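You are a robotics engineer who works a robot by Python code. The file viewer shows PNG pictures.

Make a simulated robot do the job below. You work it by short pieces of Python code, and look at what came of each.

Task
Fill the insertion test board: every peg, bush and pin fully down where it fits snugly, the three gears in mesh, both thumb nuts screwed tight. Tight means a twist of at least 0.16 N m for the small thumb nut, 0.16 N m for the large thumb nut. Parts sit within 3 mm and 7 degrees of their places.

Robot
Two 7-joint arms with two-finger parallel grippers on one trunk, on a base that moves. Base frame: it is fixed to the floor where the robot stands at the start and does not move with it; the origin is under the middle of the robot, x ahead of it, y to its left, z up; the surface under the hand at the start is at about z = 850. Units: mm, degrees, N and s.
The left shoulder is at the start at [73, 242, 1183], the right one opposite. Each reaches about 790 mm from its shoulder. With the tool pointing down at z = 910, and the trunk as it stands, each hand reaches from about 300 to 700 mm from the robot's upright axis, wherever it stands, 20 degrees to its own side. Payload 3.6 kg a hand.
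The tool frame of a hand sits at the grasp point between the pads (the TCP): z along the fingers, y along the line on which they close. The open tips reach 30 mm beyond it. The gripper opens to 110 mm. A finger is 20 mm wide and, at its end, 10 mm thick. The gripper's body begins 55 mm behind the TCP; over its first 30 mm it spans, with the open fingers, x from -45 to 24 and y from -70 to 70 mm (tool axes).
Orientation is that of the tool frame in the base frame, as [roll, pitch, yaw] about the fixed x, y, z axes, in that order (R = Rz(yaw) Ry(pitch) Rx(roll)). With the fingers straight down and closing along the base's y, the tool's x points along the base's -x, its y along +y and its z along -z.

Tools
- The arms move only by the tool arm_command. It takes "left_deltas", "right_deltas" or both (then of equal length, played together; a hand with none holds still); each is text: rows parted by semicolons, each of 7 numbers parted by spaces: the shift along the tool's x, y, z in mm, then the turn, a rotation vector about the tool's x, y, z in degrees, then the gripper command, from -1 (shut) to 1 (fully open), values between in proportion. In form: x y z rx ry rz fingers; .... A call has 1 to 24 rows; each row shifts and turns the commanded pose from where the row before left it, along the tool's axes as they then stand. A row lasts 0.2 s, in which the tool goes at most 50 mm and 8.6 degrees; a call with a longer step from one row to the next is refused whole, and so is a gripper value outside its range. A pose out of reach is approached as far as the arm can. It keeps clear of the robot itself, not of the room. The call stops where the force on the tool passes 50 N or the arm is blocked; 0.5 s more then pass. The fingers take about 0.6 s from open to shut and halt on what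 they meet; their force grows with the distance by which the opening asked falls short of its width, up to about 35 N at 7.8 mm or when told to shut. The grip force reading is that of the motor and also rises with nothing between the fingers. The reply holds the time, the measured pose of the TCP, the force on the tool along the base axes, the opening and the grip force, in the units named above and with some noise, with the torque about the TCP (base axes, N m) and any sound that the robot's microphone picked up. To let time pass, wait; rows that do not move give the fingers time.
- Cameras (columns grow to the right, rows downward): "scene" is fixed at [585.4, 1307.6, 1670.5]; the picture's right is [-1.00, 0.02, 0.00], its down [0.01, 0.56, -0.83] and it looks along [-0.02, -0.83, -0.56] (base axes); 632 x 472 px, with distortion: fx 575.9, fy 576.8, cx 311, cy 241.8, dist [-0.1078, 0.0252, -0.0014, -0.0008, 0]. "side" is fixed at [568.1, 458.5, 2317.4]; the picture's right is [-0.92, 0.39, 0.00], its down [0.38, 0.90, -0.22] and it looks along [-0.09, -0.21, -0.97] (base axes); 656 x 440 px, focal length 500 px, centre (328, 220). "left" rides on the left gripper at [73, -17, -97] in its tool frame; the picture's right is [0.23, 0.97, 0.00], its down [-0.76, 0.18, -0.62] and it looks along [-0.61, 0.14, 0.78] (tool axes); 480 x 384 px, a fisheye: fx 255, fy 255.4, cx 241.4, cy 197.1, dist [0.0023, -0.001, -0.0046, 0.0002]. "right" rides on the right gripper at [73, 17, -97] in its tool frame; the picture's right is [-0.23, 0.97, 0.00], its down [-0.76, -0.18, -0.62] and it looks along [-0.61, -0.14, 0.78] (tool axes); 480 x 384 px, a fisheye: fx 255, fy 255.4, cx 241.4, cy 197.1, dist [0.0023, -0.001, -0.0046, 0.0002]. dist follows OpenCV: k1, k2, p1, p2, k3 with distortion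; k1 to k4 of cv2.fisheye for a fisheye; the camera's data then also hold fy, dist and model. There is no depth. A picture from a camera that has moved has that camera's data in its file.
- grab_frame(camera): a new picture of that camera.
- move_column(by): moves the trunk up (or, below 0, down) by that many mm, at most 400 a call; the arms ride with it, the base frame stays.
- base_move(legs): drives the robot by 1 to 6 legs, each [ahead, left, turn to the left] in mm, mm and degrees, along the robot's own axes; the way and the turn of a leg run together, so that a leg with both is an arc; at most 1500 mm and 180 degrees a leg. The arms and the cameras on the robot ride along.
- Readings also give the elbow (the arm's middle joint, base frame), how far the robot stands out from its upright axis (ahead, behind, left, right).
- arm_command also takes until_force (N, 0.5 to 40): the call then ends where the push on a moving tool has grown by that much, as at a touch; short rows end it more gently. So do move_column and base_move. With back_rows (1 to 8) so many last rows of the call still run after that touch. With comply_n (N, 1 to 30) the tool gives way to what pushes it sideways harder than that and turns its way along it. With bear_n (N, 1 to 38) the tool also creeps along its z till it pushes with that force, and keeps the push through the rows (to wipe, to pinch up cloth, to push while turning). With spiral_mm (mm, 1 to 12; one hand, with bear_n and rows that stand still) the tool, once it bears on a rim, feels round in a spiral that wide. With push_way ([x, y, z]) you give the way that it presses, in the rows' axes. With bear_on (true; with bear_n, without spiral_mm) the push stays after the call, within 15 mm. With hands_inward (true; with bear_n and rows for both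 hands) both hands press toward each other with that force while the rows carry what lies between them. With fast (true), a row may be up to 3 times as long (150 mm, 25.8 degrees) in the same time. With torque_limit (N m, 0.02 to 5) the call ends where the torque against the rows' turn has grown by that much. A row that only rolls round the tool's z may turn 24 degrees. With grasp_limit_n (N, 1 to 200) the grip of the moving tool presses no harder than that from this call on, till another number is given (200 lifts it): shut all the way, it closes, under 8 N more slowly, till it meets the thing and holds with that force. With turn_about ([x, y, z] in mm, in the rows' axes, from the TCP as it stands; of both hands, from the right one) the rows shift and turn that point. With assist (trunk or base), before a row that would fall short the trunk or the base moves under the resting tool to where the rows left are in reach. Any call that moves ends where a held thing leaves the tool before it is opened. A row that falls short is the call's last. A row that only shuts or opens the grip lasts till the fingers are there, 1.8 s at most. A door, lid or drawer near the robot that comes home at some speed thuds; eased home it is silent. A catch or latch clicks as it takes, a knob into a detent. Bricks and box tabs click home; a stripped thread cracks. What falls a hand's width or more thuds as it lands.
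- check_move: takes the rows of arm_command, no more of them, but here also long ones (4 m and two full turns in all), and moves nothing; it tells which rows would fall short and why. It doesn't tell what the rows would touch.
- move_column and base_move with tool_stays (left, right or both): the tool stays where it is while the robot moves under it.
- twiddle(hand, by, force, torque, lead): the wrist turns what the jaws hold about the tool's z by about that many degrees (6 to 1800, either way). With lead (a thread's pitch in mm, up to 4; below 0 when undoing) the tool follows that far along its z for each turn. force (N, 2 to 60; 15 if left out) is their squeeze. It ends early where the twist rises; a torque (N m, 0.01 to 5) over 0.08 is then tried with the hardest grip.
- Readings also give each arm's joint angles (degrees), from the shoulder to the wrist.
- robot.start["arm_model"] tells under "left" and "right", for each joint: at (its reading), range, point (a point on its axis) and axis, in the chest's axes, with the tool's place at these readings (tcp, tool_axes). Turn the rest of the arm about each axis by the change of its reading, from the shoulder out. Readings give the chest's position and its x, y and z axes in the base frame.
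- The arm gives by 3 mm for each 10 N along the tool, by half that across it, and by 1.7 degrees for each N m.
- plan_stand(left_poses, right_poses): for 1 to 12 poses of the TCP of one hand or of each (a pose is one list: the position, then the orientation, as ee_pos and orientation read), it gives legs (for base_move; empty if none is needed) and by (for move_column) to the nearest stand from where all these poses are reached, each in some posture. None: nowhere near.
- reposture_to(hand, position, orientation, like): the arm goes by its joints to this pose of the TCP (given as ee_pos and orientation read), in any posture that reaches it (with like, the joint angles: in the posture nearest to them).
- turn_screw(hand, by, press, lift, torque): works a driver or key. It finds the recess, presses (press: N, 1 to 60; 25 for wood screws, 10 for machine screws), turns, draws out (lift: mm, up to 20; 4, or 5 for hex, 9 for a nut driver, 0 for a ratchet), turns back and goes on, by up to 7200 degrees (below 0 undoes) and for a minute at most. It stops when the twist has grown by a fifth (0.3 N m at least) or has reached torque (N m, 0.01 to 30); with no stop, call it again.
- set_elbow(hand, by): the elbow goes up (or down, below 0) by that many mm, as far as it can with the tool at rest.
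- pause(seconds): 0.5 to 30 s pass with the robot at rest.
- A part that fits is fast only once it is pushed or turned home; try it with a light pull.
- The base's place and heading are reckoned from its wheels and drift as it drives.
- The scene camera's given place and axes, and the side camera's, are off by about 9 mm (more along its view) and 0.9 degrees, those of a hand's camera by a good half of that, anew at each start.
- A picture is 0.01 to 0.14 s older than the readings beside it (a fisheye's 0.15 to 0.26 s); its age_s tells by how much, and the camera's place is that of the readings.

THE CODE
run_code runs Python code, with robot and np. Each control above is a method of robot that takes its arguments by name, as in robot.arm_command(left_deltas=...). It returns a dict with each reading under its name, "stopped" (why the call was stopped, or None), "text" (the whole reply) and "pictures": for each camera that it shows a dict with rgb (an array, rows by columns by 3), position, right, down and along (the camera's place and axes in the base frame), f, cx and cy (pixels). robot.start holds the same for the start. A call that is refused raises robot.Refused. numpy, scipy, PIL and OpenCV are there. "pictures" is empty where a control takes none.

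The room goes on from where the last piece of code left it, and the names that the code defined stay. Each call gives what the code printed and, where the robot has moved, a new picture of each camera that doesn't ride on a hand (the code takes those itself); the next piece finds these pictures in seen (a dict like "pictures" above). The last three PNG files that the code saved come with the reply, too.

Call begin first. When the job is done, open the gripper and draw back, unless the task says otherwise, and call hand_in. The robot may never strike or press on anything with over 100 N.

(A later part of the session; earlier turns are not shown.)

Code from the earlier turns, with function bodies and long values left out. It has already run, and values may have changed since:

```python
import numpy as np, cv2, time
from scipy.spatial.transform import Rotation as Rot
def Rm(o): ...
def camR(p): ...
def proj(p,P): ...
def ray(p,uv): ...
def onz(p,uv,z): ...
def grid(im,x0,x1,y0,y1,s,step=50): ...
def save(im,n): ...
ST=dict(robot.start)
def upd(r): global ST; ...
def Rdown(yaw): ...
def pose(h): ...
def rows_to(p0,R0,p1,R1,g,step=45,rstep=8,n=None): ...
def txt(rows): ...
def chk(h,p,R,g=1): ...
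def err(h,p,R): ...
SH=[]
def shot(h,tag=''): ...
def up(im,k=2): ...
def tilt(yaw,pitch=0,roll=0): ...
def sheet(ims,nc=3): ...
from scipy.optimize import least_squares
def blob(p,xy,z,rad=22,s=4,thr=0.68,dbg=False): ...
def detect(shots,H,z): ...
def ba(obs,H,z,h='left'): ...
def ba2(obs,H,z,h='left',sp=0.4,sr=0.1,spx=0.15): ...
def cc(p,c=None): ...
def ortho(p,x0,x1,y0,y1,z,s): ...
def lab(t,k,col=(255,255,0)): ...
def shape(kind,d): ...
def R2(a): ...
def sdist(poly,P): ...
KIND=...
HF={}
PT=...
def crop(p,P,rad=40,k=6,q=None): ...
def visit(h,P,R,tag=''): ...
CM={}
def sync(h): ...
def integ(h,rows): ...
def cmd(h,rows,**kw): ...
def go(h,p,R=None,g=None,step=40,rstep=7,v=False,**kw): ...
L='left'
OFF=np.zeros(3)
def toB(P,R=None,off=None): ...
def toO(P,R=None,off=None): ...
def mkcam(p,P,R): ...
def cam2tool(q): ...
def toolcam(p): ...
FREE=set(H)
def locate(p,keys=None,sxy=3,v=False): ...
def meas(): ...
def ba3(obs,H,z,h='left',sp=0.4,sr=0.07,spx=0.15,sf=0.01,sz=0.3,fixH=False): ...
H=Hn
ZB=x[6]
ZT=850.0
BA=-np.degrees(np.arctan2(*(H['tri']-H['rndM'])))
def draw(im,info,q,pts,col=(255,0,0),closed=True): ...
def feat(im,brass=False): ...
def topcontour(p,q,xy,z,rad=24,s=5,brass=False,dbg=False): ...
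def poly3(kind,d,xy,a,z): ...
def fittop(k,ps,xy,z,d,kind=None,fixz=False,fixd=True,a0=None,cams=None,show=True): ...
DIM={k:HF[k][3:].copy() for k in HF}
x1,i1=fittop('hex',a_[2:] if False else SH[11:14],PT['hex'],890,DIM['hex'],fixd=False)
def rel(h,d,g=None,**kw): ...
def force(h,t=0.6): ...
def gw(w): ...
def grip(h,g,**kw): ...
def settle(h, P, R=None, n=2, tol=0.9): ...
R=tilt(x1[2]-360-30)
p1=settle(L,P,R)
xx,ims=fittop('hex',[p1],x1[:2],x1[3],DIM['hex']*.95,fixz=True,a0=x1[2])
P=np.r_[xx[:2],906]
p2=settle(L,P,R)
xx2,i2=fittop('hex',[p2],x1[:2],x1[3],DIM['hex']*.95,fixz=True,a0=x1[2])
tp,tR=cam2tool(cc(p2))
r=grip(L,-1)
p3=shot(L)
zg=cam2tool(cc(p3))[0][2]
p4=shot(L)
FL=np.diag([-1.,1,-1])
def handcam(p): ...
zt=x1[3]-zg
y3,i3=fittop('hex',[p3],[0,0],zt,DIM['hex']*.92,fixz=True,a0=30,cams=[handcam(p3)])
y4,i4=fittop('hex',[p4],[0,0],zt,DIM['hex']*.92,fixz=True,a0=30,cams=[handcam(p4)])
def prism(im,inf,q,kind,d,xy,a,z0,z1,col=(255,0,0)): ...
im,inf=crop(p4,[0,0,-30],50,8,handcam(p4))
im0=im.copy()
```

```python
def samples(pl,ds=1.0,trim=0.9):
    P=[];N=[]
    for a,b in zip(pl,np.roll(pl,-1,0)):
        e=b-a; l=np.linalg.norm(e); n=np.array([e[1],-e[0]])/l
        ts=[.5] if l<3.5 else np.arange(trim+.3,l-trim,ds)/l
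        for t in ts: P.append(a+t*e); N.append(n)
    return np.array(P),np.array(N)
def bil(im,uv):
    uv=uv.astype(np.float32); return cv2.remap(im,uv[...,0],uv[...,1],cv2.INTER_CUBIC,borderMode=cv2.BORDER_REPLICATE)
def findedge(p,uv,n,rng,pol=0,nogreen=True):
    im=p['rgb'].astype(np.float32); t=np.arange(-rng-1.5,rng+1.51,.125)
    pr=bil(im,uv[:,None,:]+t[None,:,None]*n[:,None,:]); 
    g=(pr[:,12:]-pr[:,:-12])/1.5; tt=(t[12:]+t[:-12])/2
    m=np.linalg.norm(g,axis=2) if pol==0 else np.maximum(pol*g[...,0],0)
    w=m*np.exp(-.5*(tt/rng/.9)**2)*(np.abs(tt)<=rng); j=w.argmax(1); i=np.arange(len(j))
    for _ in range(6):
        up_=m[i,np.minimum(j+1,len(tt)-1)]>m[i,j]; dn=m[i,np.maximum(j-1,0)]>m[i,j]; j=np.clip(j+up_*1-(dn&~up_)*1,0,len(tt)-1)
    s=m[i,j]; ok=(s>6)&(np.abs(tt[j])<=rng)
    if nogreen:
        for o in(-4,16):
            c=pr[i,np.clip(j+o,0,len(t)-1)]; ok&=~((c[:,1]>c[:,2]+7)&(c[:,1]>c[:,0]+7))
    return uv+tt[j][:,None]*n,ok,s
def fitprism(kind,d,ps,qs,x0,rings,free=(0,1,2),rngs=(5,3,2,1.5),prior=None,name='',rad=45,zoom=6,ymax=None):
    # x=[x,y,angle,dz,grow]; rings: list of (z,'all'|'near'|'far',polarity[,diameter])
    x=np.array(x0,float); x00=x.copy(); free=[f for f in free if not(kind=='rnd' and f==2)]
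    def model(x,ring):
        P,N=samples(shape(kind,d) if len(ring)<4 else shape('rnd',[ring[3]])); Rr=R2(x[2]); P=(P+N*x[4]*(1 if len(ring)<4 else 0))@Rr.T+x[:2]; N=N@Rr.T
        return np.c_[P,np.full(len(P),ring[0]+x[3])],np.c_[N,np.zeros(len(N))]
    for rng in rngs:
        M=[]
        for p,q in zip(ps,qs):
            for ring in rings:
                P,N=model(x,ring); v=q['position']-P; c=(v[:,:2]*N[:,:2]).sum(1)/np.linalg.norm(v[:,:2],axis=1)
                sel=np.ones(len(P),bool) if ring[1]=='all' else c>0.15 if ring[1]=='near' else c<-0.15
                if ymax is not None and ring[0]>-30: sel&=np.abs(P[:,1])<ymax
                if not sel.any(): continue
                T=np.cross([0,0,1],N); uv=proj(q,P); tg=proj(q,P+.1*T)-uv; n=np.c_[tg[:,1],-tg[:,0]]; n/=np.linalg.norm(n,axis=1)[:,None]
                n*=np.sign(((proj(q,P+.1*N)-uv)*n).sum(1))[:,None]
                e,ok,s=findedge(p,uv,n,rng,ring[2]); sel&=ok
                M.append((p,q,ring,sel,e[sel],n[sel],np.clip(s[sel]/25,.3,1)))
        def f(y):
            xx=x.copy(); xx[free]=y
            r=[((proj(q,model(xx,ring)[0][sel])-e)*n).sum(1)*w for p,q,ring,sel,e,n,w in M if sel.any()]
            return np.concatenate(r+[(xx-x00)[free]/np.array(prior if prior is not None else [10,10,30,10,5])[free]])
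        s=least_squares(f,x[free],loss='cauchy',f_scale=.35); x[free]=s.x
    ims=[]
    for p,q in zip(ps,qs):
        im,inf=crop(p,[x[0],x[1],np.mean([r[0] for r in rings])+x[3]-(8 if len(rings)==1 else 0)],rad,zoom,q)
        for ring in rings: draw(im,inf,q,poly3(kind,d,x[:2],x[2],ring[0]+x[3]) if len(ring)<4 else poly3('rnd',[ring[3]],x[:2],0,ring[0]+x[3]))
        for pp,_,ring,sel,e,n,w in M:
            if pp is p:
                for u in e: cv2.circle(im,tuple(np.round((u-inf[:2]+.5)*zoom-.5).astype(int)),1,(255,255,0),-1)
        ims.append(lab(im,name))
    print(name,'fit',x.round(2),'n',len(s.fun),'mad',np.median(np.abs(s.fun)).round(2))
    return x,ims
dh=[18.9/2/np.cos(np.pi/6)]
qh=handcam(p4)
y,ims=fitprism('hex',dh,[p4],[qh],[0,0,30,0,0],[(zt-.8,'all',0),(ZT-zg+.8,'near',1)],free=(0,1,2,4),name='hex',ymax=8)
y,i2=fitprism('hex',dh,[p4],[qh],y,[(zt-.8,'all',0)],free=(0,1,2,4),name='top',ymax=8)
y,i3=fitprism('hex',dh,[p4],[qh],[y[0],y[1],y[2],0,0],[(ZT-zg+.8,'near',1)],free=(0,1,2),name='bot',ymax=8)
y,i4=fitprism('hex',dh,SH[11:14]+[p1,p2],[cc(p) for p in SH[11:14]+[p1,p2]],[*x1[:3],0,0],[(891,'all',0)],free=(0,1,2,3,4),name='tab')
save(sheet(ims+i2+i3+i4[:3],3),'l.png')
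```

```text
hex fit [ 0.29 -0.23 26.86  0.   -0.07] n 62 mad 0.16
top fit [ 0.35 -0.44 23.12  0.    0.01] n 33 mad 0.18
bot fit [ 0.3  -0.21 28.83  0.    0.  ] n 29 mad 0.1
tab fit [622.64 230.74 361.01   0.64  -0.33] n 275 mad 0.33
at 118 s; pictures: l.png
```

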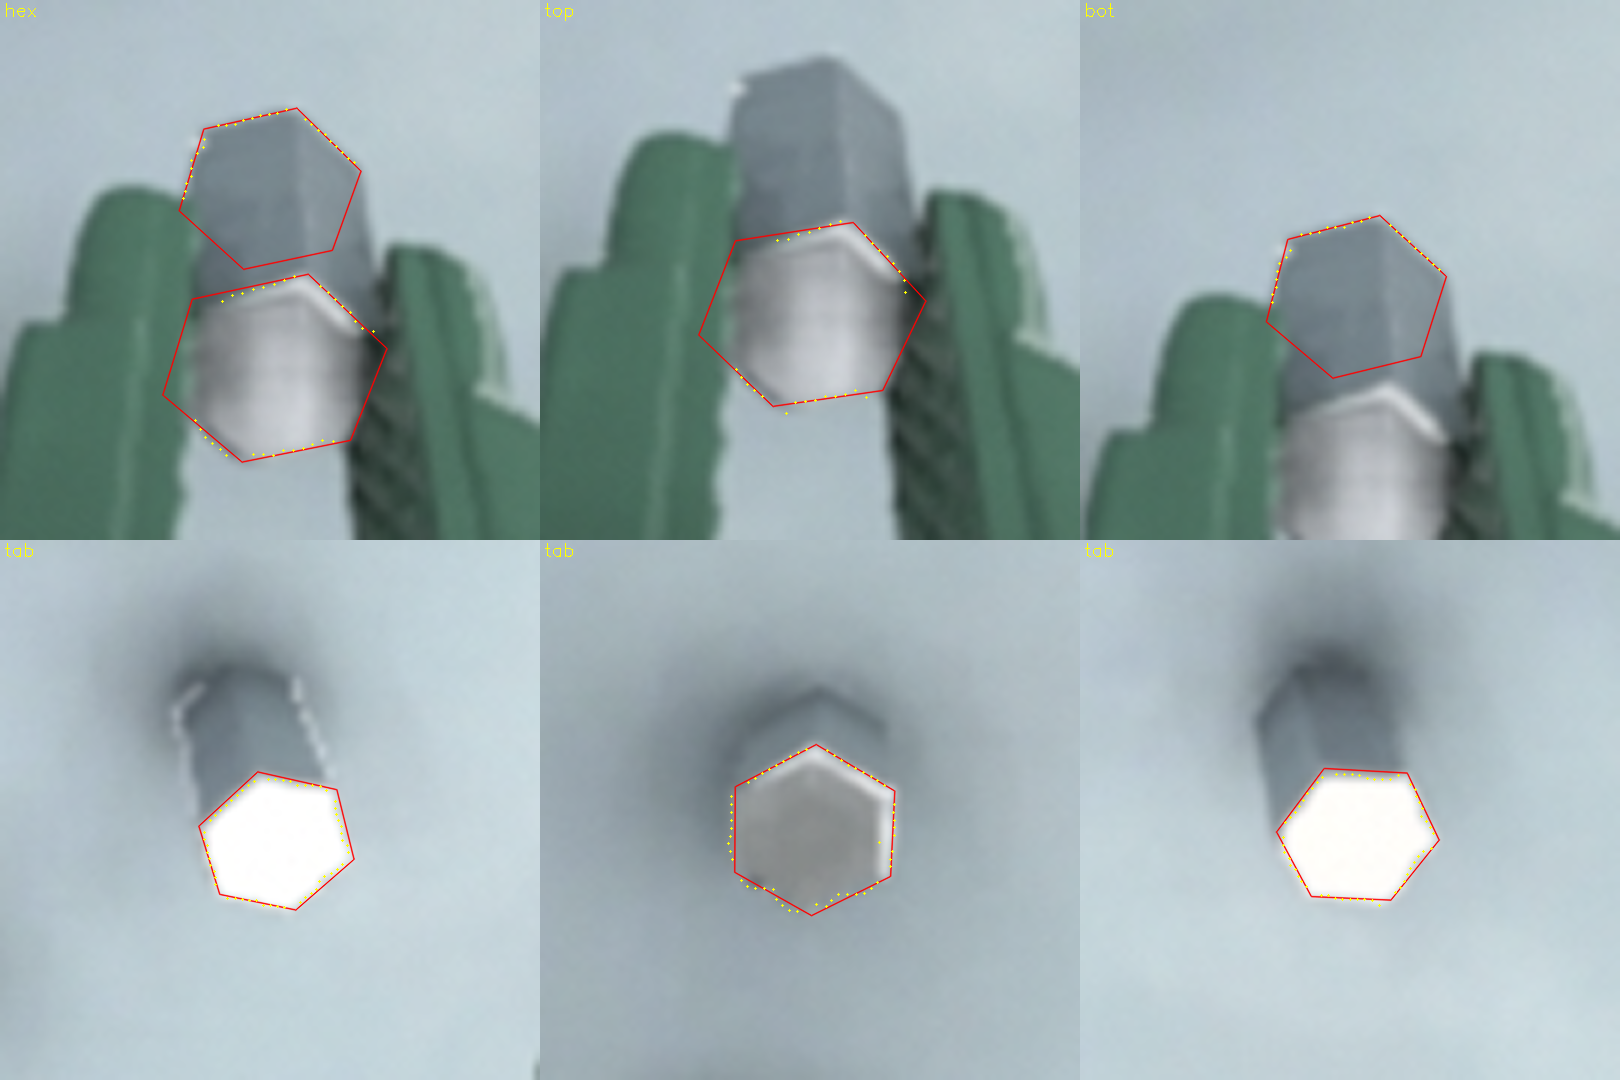

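```python
def upR(R): return R@FL   # upright hand frame
def align(h,target,yaw,tip,zs,keys=None,tol=0.3,n=5,v=True):
    # bring hand-frame point tip to board-frame point (target, zs), tool upright at yaw
    Rd=tilt(yaw); T=np.r_[target[:2],zs]
    for i in range(n+1):
        p=shot(h); tp,tR,q,nh=locate(p,keys); e=T-(tp+upR(tR)@np.array(tip)); er=Rot.from_matrix(Rd@tR.T).as_rotvec(degrees=True)
        if v: print(' align',nh,e.round(2),er.round(2))
        if (np.abs(e[:2]).max()<tol and abs(e[2])<1.5 and np.abs(er).max()<.4) or i==n or nh==0: break
        Z=Rot.from_euler('z',-OFF[2],degrees=True).as_matrix()
        big=np.abs(er).max()>.3
        d=(T-upR(Rd)@np.array(tip))-tp if big else e
        if abs(d[2])<1: d[2]=0
        go(h,CM[h][0]+Z@d*(1 if np.abs(e).max()>1 else .8),(Rot.from_rotvec(Z@er,degrees=True).as_matrix()@CM[h][1]) if big else None)
    return p,tp,tR,e
def over(h,target,yaw,tip,z,**kw):
    Rd=tilt(yaw); P,R=toO(np.r_[target[:2],z]-upR(Rd)@np.array(tip),Rd); return go(h,P,R,**kw)
tip=np.array([.3,-.2,ZT-zg]); yaw=HF['hex'][2]-30
over(L,HF['hex'],yaw,tip,930); over(L,HF['hex'],yaw,tip,ZB+12,step=15)
pa,tp,tR,e=align(L,HF['hex'],yaw,tip,ZB+3)
def showhole(p,k,rad=50,zoom=7):
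    q=p['q_b']; im,inf=crop(p,[*HF[k][:2],ZB+12],rad,zoom,q); im0=im.copy(); draw(im,inf,q,poly3(KIND[k],HF[k][3:],HF[k][:2],HF[k][2],ZB)); return np.hstack([im0,im])
save(showhole(pa,'hex'),'l.png'); save(up(pa['rgb']),'r.png')
```

```text
align 10 [ 0.78 -2.45 -7.89] [-0.04  0.25  0.1 ]
 align 9 [0.02 0.22 0.71] [-0.1   0.23  0.09]
at 124 s; pictures: scene, side, l.png, r.png
```

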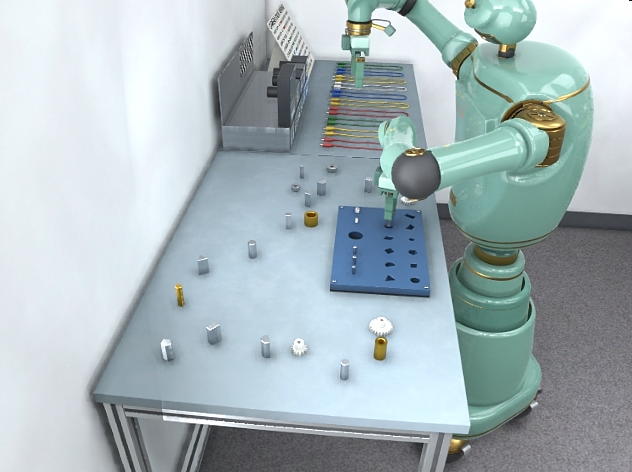

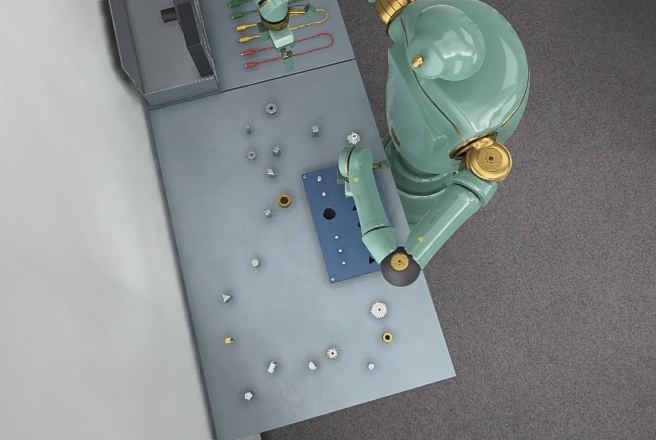

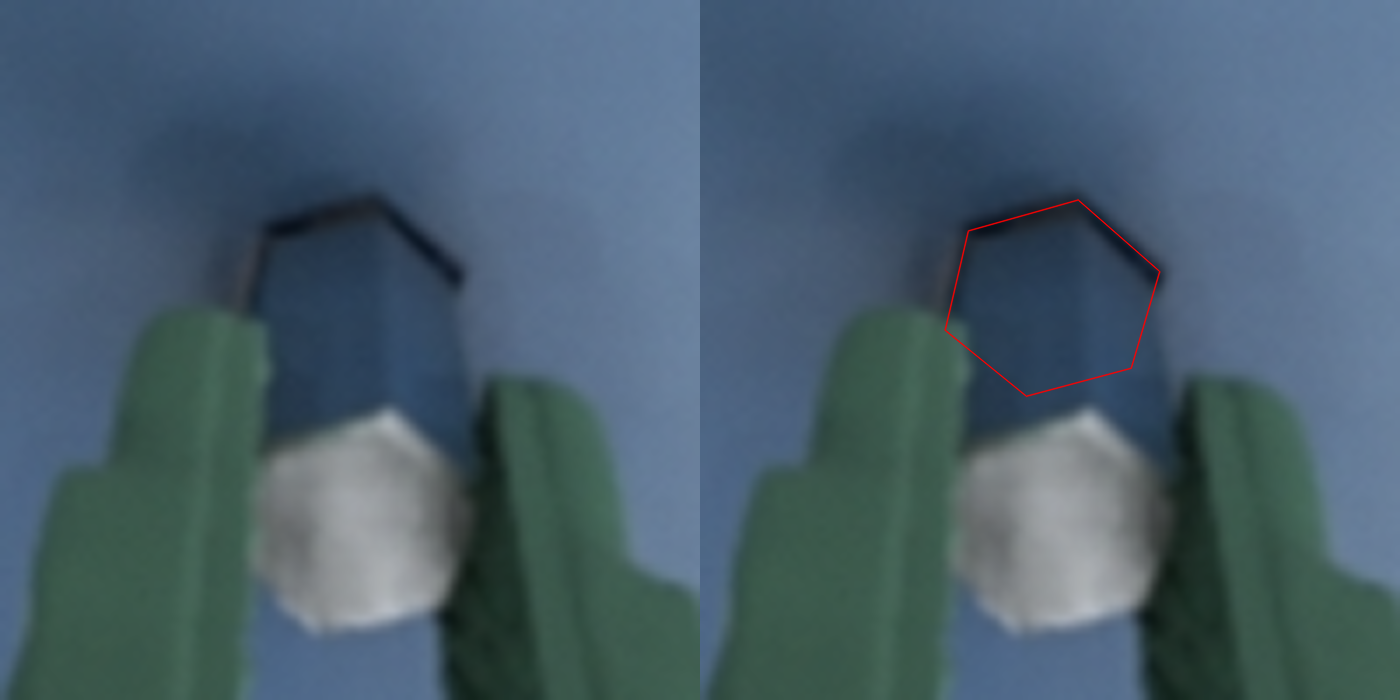

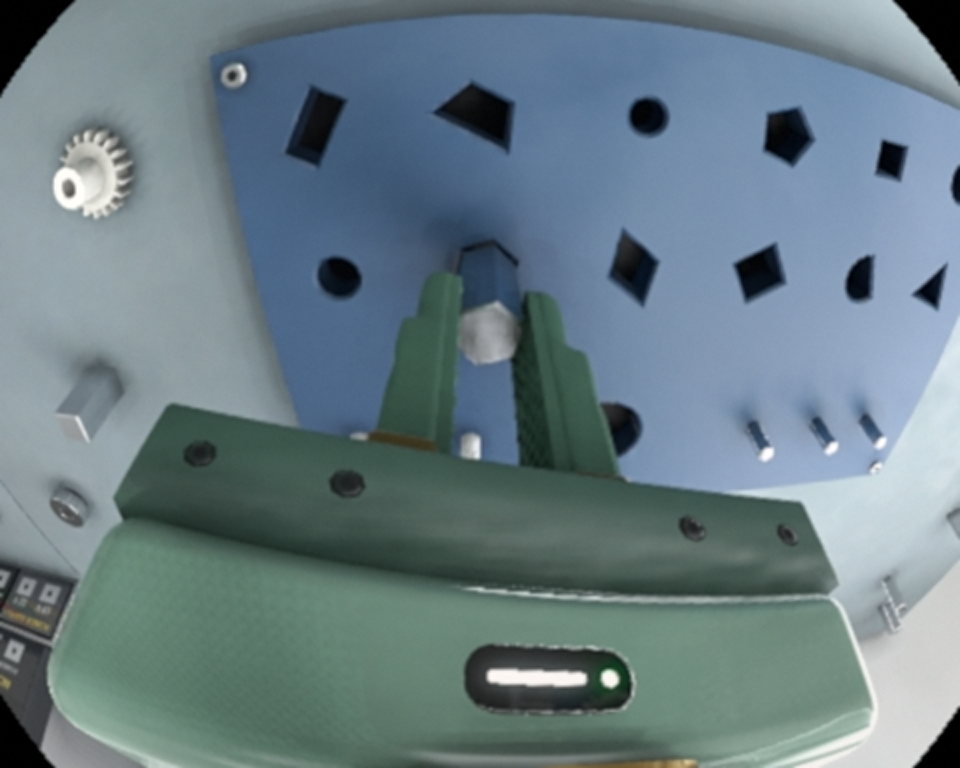

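```python
def status(h,tip,target,keys=None):
    F=force(h); p=shot(h); tp,tR,q,nh=locate(p,keys); T=tp+upR(tR)@np.array(tip)
    print('depth %.1f'%(ZB-T[2]),'off',(T[:2]-target[:2]).round(2),'F',F,'M',ST[h+'_moment'],'gap',ST[h+'_finger_gap'],'n',nh); return ZB-T[2],F,p
FREE.discard('hex')
r=rel(L,[0,0,-8],step=1,until_force=5); d,F,p=status(L,tip,HF['hex'])
if not r['stopped']:
    r=rel(L,[0,0,-18],step=1,until_force=8); d,F,p=status(L,tip,HF['hex'])
save(showhole(p,'hex'),'l.png')
```

```text
STOPPED: stopped in row 7 (left hand): the force on the tool changed by as much as was asked; the commanded pose now lies on the row's line, as far along as the tool got
depth 2.3 off [ 0.31 -0.68] F [-0.1   0.8   0.17] M [0.01, 0.0, -0.02] gap 18.0 n 9
at 127 s; pictures: scene, side, l.png
```

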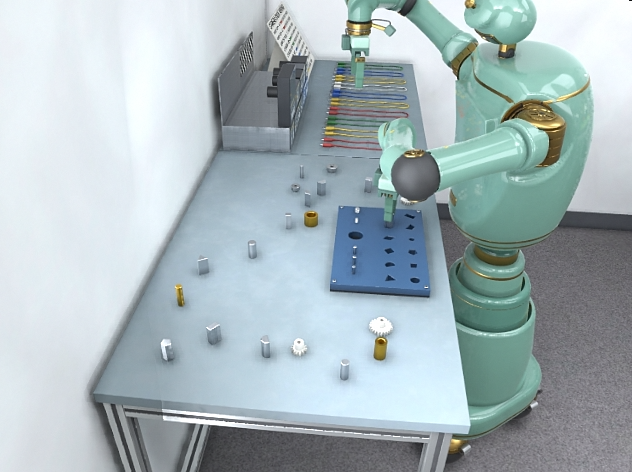

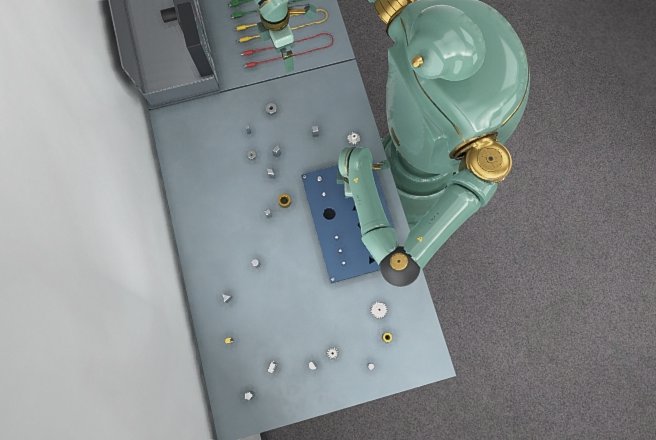

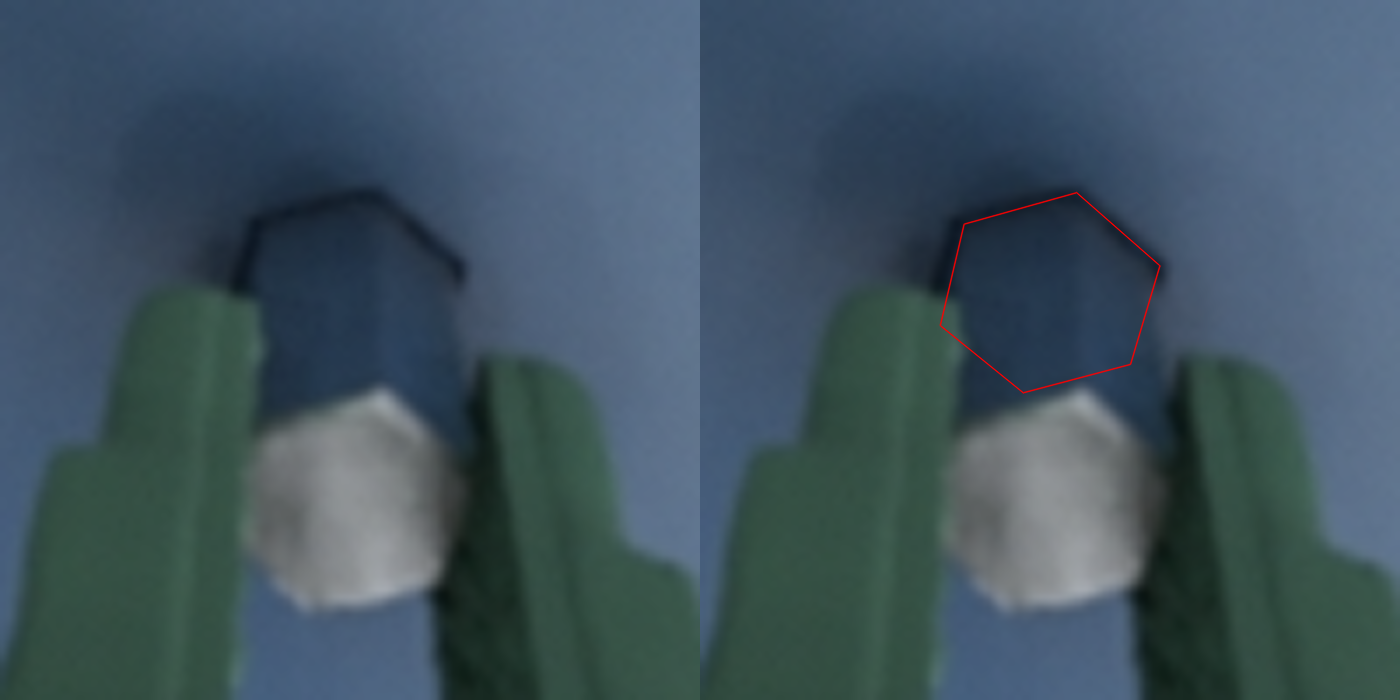

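```python
r=rel(L,[-.15,.3,-6],step=1,until_force=12); d,F,p=status(L,tip,HF['hex'])
if not r['stopped']:
    r=rel(L,[0,0,-16],step=1,until_force=12); d,F,p=status(L,tip,HF['hex'])
save(showhole(p,'hex'),'l.png')
```

```text
depth 8.8 off [ 0.34 -0.58] F [-1.74  0.39  0.29] M [0.01, 0.08, 0.0] gap 18.0 n 9
STOPPED: stopped in row 13 (left hand): the force on the tool changed by as much as was asked; the commanded pose now lies on the row's line, as far along as the tool got
depth 16.1 off [ 0.38 -0.63] F [-1.14  0.82  1.95] M [0.02, -0.01, 0.03] gap 18.0 n 9
at 134 s; pictures: scene, side, l.png
```

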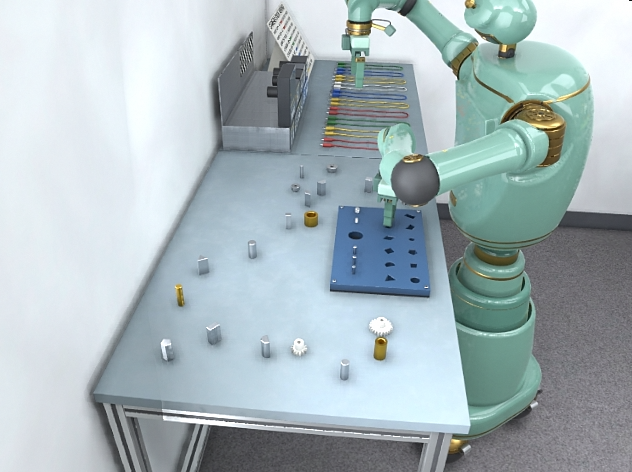

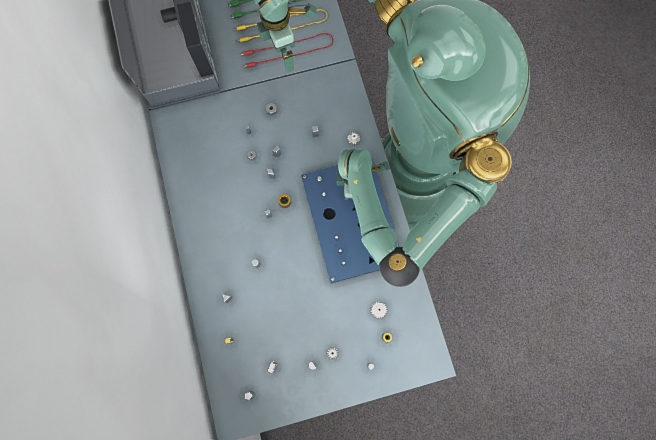

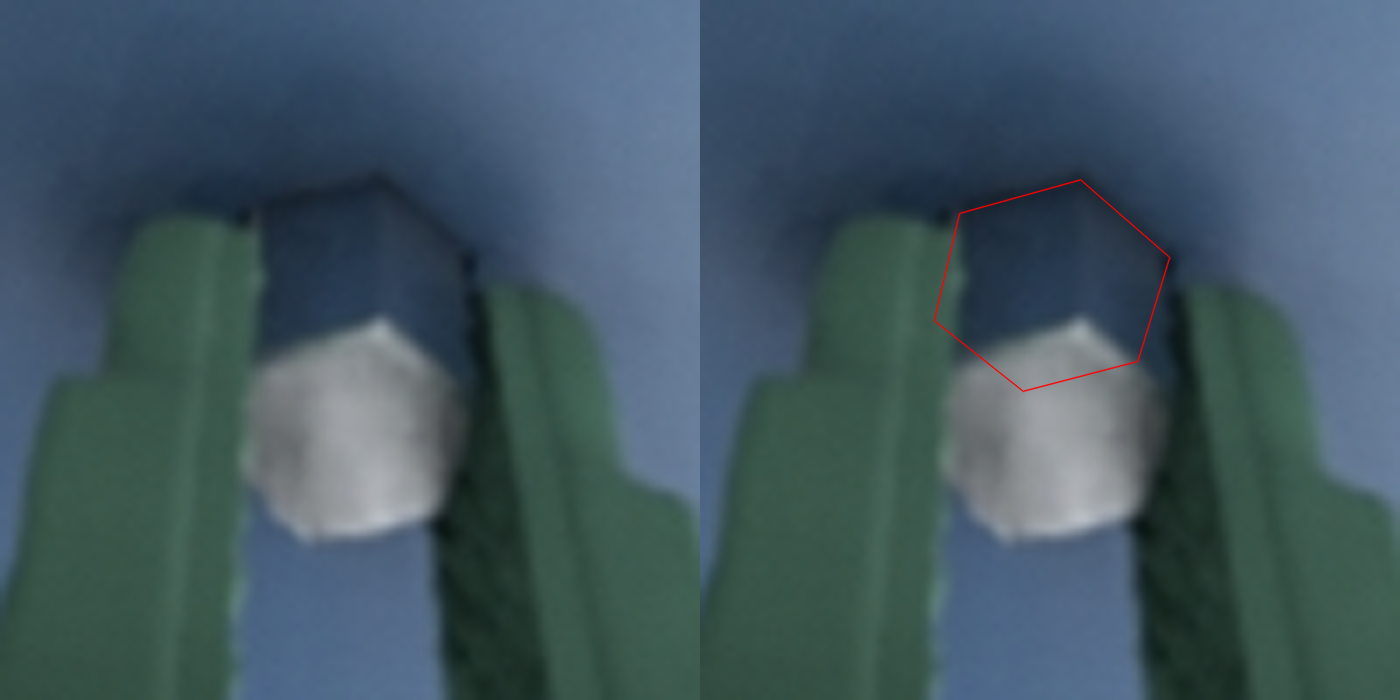

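```python
r=rel(L,[0,0,-4],step=1); d,F,p=status(L,tip,HF['hex'])
rel(L,[0,0,3.5],step=2); print(force(L))
grip(L,gw(30)); rel(L,[0,0,45],step=15)
p=shot(L); tp,tR,q,n=locate(p)
xx,ims=fitprism('hex',dh,[p],[q],[*HF['hex'][:3],0,-.3],[(897.5,'all',0)],free=(3,4),name='in')
save(ims[0],'l.png')
DONE={'hex'}
# floor depth of the big bore
im=ortho(SH[5]['q_b'] if 'q_b' in SH[5] else locate(SH[5])[2],400,460,105,165,ZB-16,10); cv2.circle(im,(int((165-H['big'][1])*10),int((460-H['big'][0])*10)),182,(255,0,0),1); save(im,'r.png')
```

```text
depth 16.2 off [ 0.37 -0.65] F [-3.49  2.18 12.07] M [0.14, 0.17, 0.02] gap 18.0 n 9
[-3.27  0.76  1.02]
in fit [340.43  96.05   7.48   0.01  -0.3 ] n 56 mad 0.16
at 139 s; pictures: scene, side, l.png, r.png
```

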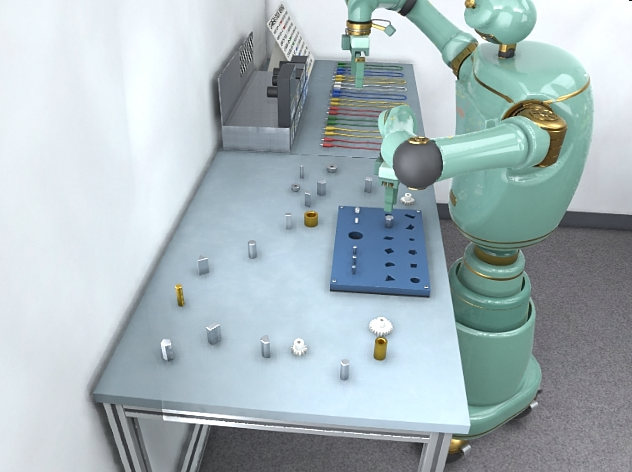

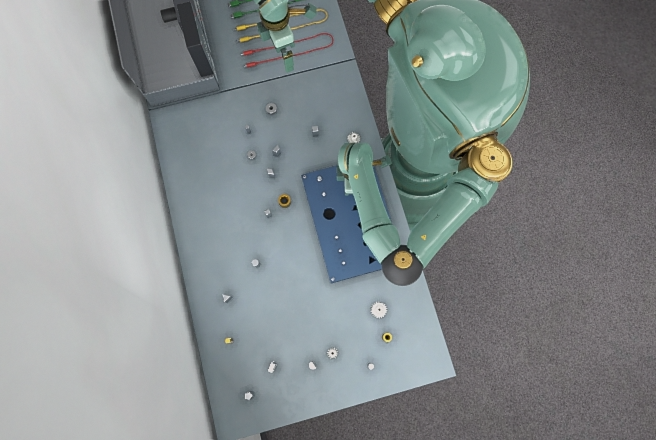

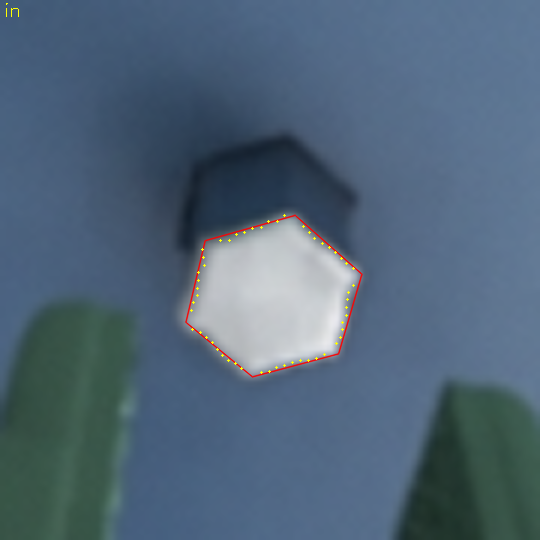

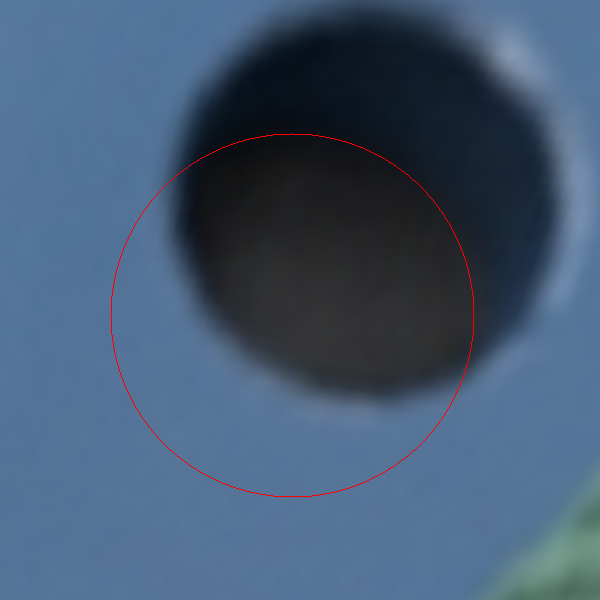

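```python
go(L,[400,100,960],tilt(-20),g=1)
B1=[visit(L,P,R) for P,R in [([420,60,945],tilt(-20)),([430,50,945],tilt(25)),([400,70,945],tilt(-55))]]
B2=[visit(L,P,R) for P,R in [([440,250,945],tilt(-45)),([440,245,945],tilt(-10)),([450,240,945],tilt(35))]]
for p in B1+B2: locate(p,v=True)
ims=[crop(p,[416,45,880],80,3,p['q_b'])[0] for p in B1]+[crop(p,[444,255,880],80,3,p['q_b'])[0] for p in B2]
save(sheet(ims),'l.png')
save(sheet([grid(ortho(p['q_b'],390,450,0,100,888,5),390,450,0,100,5,10) for p in B1]+[grid(ortho(p['q_b'],415,475,205,305,895,5),415,475,205,305,5,10) for p in B2]),'r.png')
```

```text
locate ['half', 'big', 'sqL'] corr [ 0.75 -0.2  -0.72 -0.11 -0.01 -0.02] res 0.05
locate ['half', 'dia', 'rndL', 'sqL', 'pent', 'sqS', 'tri', 'rndS', 'trap'] corr [-0.32  0.14  0.25 -0.1  -0.07  0.01] res 0.09
locate ['rect', 'rndM', 'big'] corr [ 0.91  0.56  0.02 -0.02  0.02 -0.1 ] res 0.08
locate ['dia', 'sqL', 'rndS', 'trap'] corr [ 0.34 -0.22 -0.18  0.04 -0.01 -0.08] res 0.06
locate ['big', 'tri'] corr [ 0.15 -0.07  0.01 -0.   -0.    0.02] res 0.0
locate ['half', 'rndL', 'sqS', 'tri'] corr [-1.13 -0.82 -0.38 -0.04 -0.04 -0.05] res 0.05
at 153 s; pictures: scene, side, l.png, r.png
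```

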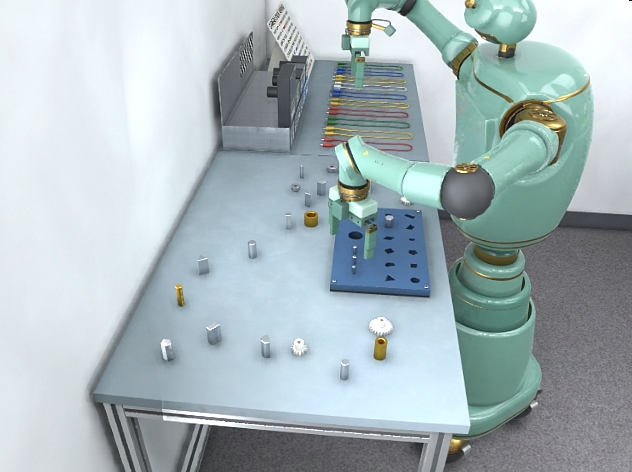

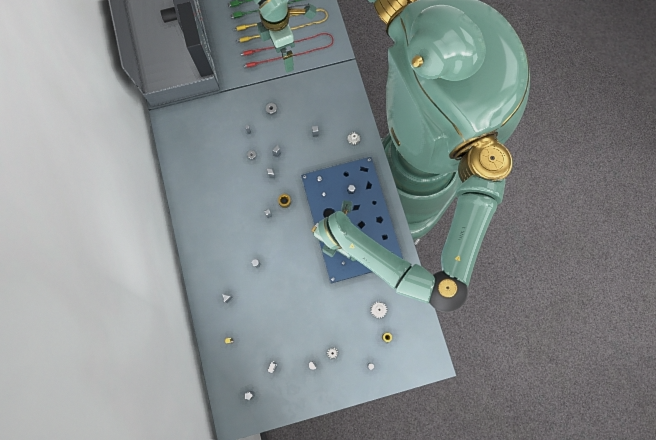

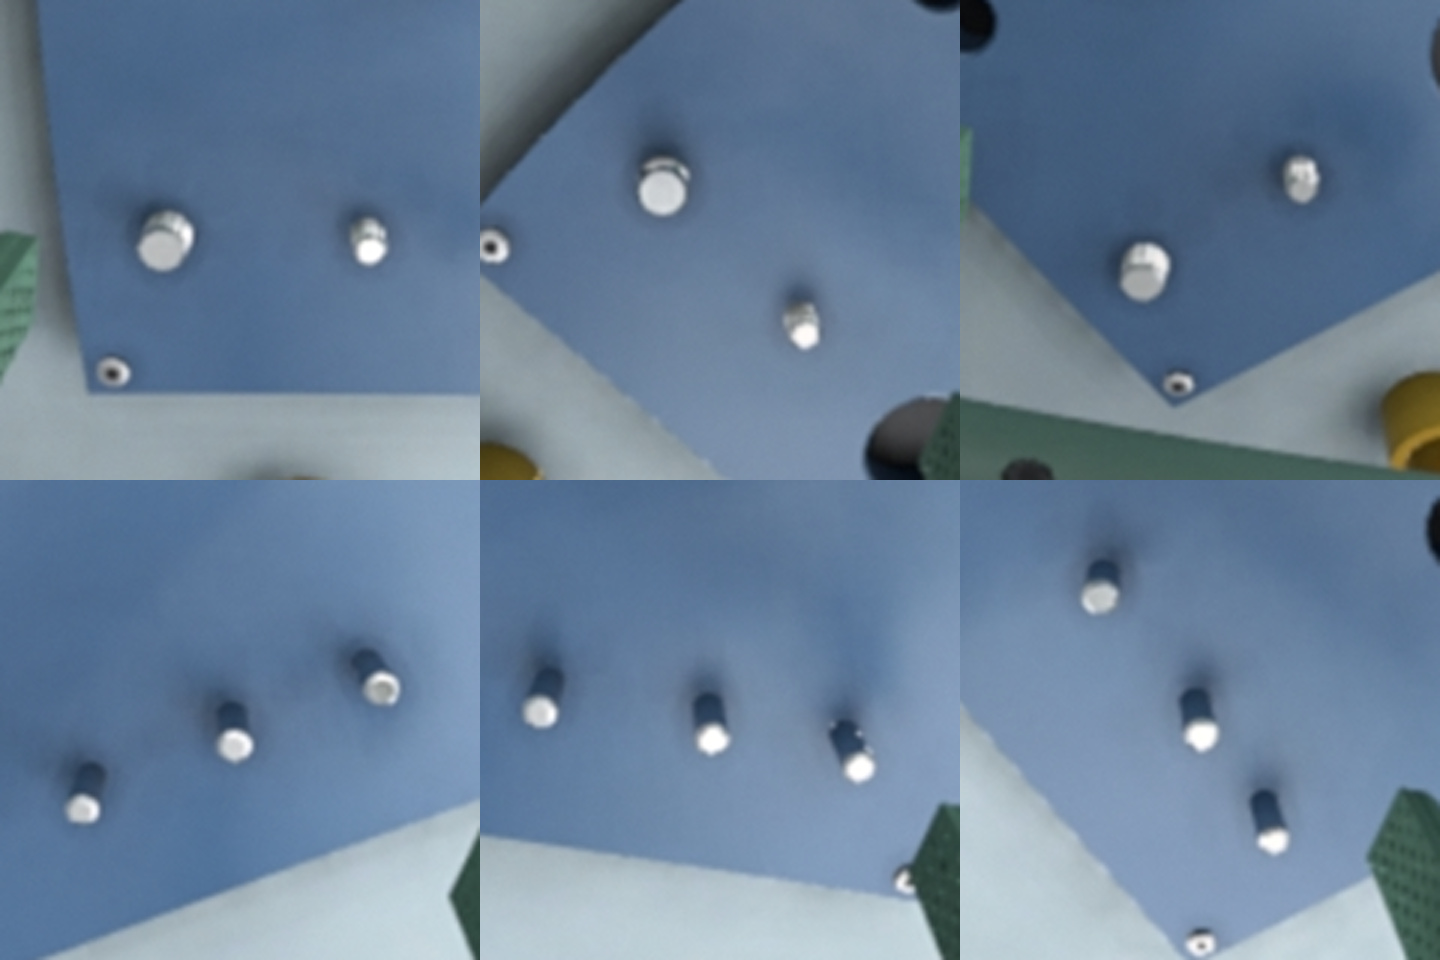

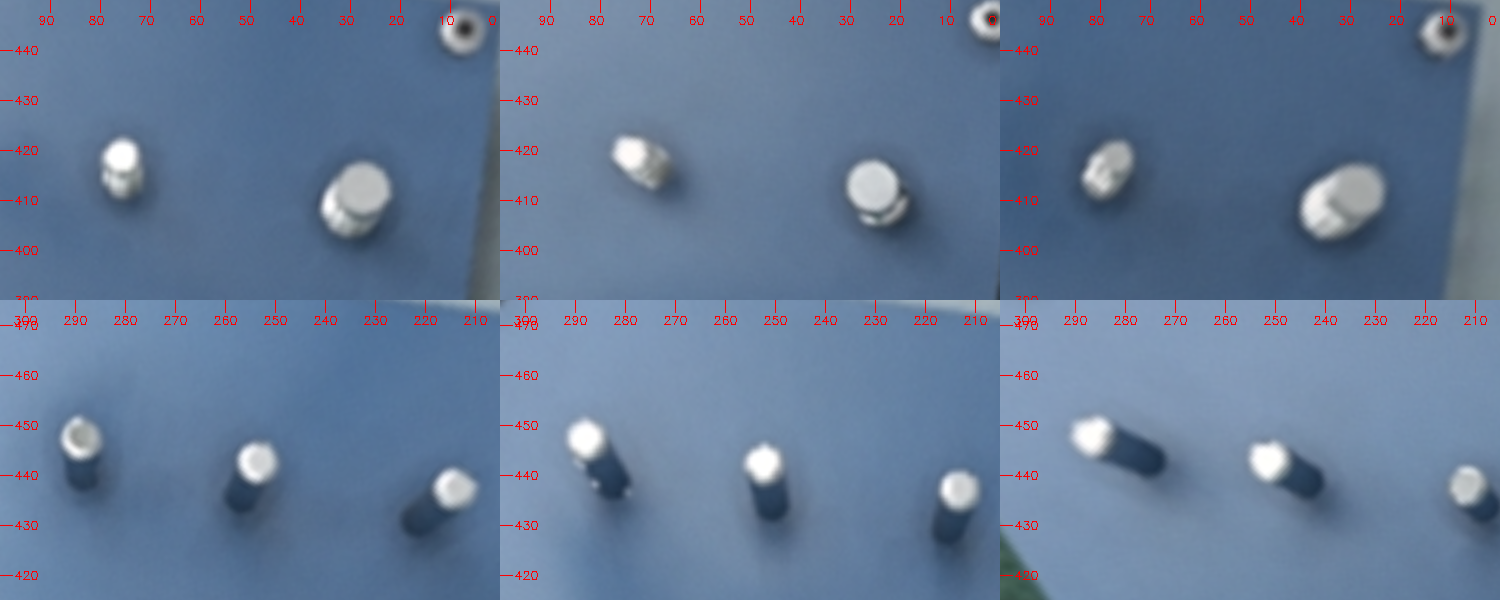

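```python
SF={};tl=[]
for k,xy,z,d,ps in [('s1',(438,213),892,8,B2),('s2',(443,252),892,8,B2),('s3',(448,288),892,8,B2),('stS',(420,75),884,7,B1),('stL',(413,27),885,11,B1)]:
    x,ims=fitprism('rnd',[d],ps,[p['q_b'] for p in ps],[*xy,0,0,0],[(z,'all' if k[1]!='t' else 'all',-1)],free=(0,1,3,4),name=k,rad=18,zoom=9,rngs=(4,3,2,1.5))
    SF[k]=np.r_[x[:2],z+x[3],d+2*x[4]]; print(SF[k].round(2)); tl+=ims
save(sheet(tl,5),'l.png')
u=np.array([np.sin(np.radians(-BA)),np.cos(np.radians(BA))]); w=np.array([u[1],-u[0]])
for k in SF: print(k,((SF[k][:2]-H['big'])@np.c_[w,u]).round(2))
for k in HF: print(k,((HF[k][:2]-H['big'])@np.c_[w,u]).round(2))
```

```text
s1 fit [438.89 212.33   0.    -1.37  -0.25] n 148 mad 0.19
[438.89 212.33 890.63   7.5 ]
s2 fit [443.72 252.78   0.    -0.22  -0.36] n 148 mad 0.21
[443.72 252.78 891.78   7.29]
s3 fit [448.93 288.95   0.    -0.59  -0.29] n 148 mad 0.25
[448.93 288.95 891.41   7.42]
stS fit [420.49  75.82   0.     0.05  -0.25] n 137 mad 0.14
[420.49  75.82 884.05   6.5 ]
stL fit [413.81  26.08   0.    -0.97  -0.4 ] n 137 mad 0.14
[413.81  26.08 884.03  10.21]
s1 [ 0.36 77.32]
s2 [ -0.14 118.05]
s3 [  0.29 154.6 ]
stS [ -0.02 -60.42]
stL [  -0.14 -110.61]
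tri [-82.01 164.9 ]
half [-83.16 114.04]
sqL [-81.94  56.88]
dia [-82.     3.08]
hex [-82.04 -50.85]
rndM [ -81.98 -104.73]
rndL [-137.75  164.97]
sqS [-137.86  111.04]
pent [-137.98   57.04]
rndS [-137.99    3.13]
trap [-137.97  -50.65]
rect [-137.98 -104.54]
big [-0.01  0.02]
at 153 s; pictures: l.png
```

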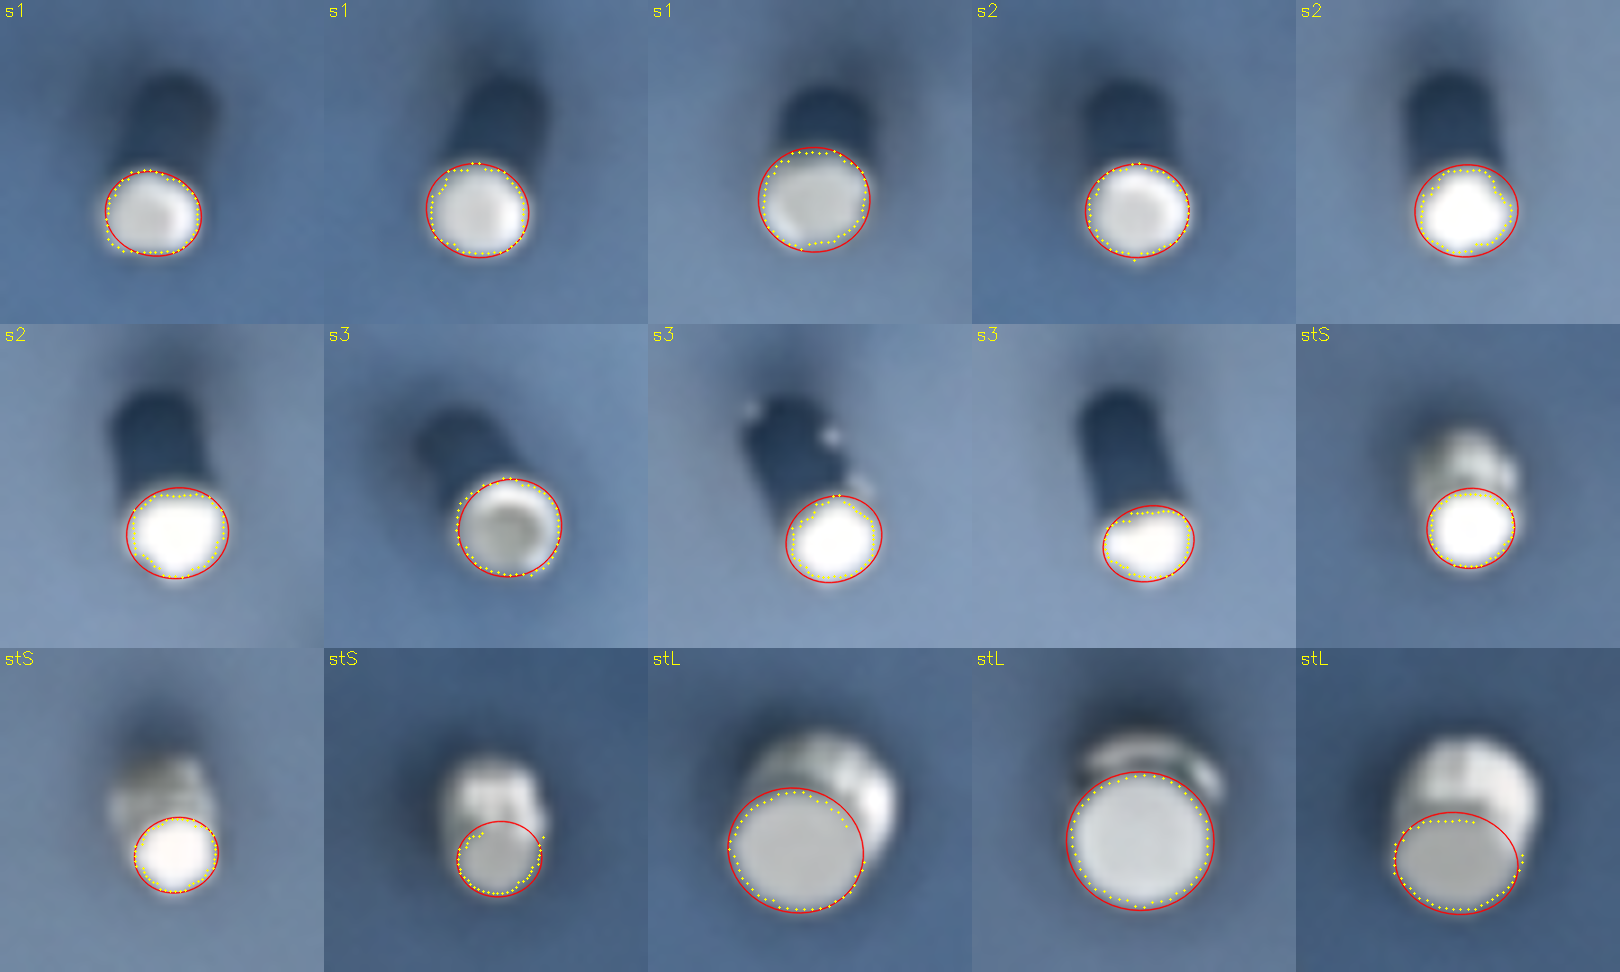

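```python
go(L,[430,380,975],tilt(0))
B3=[visit(L,P,R) for P,R in [([410,455,950],tilt(0)),([415,470,950],tilt(50)),([425,470,950],tilt(-60)),([440,545,955],tilt(0)),([490,570,955],tilt(50)),([570,510,955],tilt(30)),([575,505,955],tilt(-30))]]
B3=[p for p in B3 if p]
save(sheet([p['rgb'][:260] for p in B3]),'l.png')
save(sheet([crop(p,[*PT['gearL'],865],45,4)[0] for p in B3[:3]]+[crop(p,[*PT['bushS'],875],45,4)[0] for p in B3[1:4]]+[crop(p,[*PT['gearS'],865],45,4)[0] for p in B3[-2:]],4),'r.png')
```

```text
at 172 s; pictures: scene, side, l.png, r.png
```

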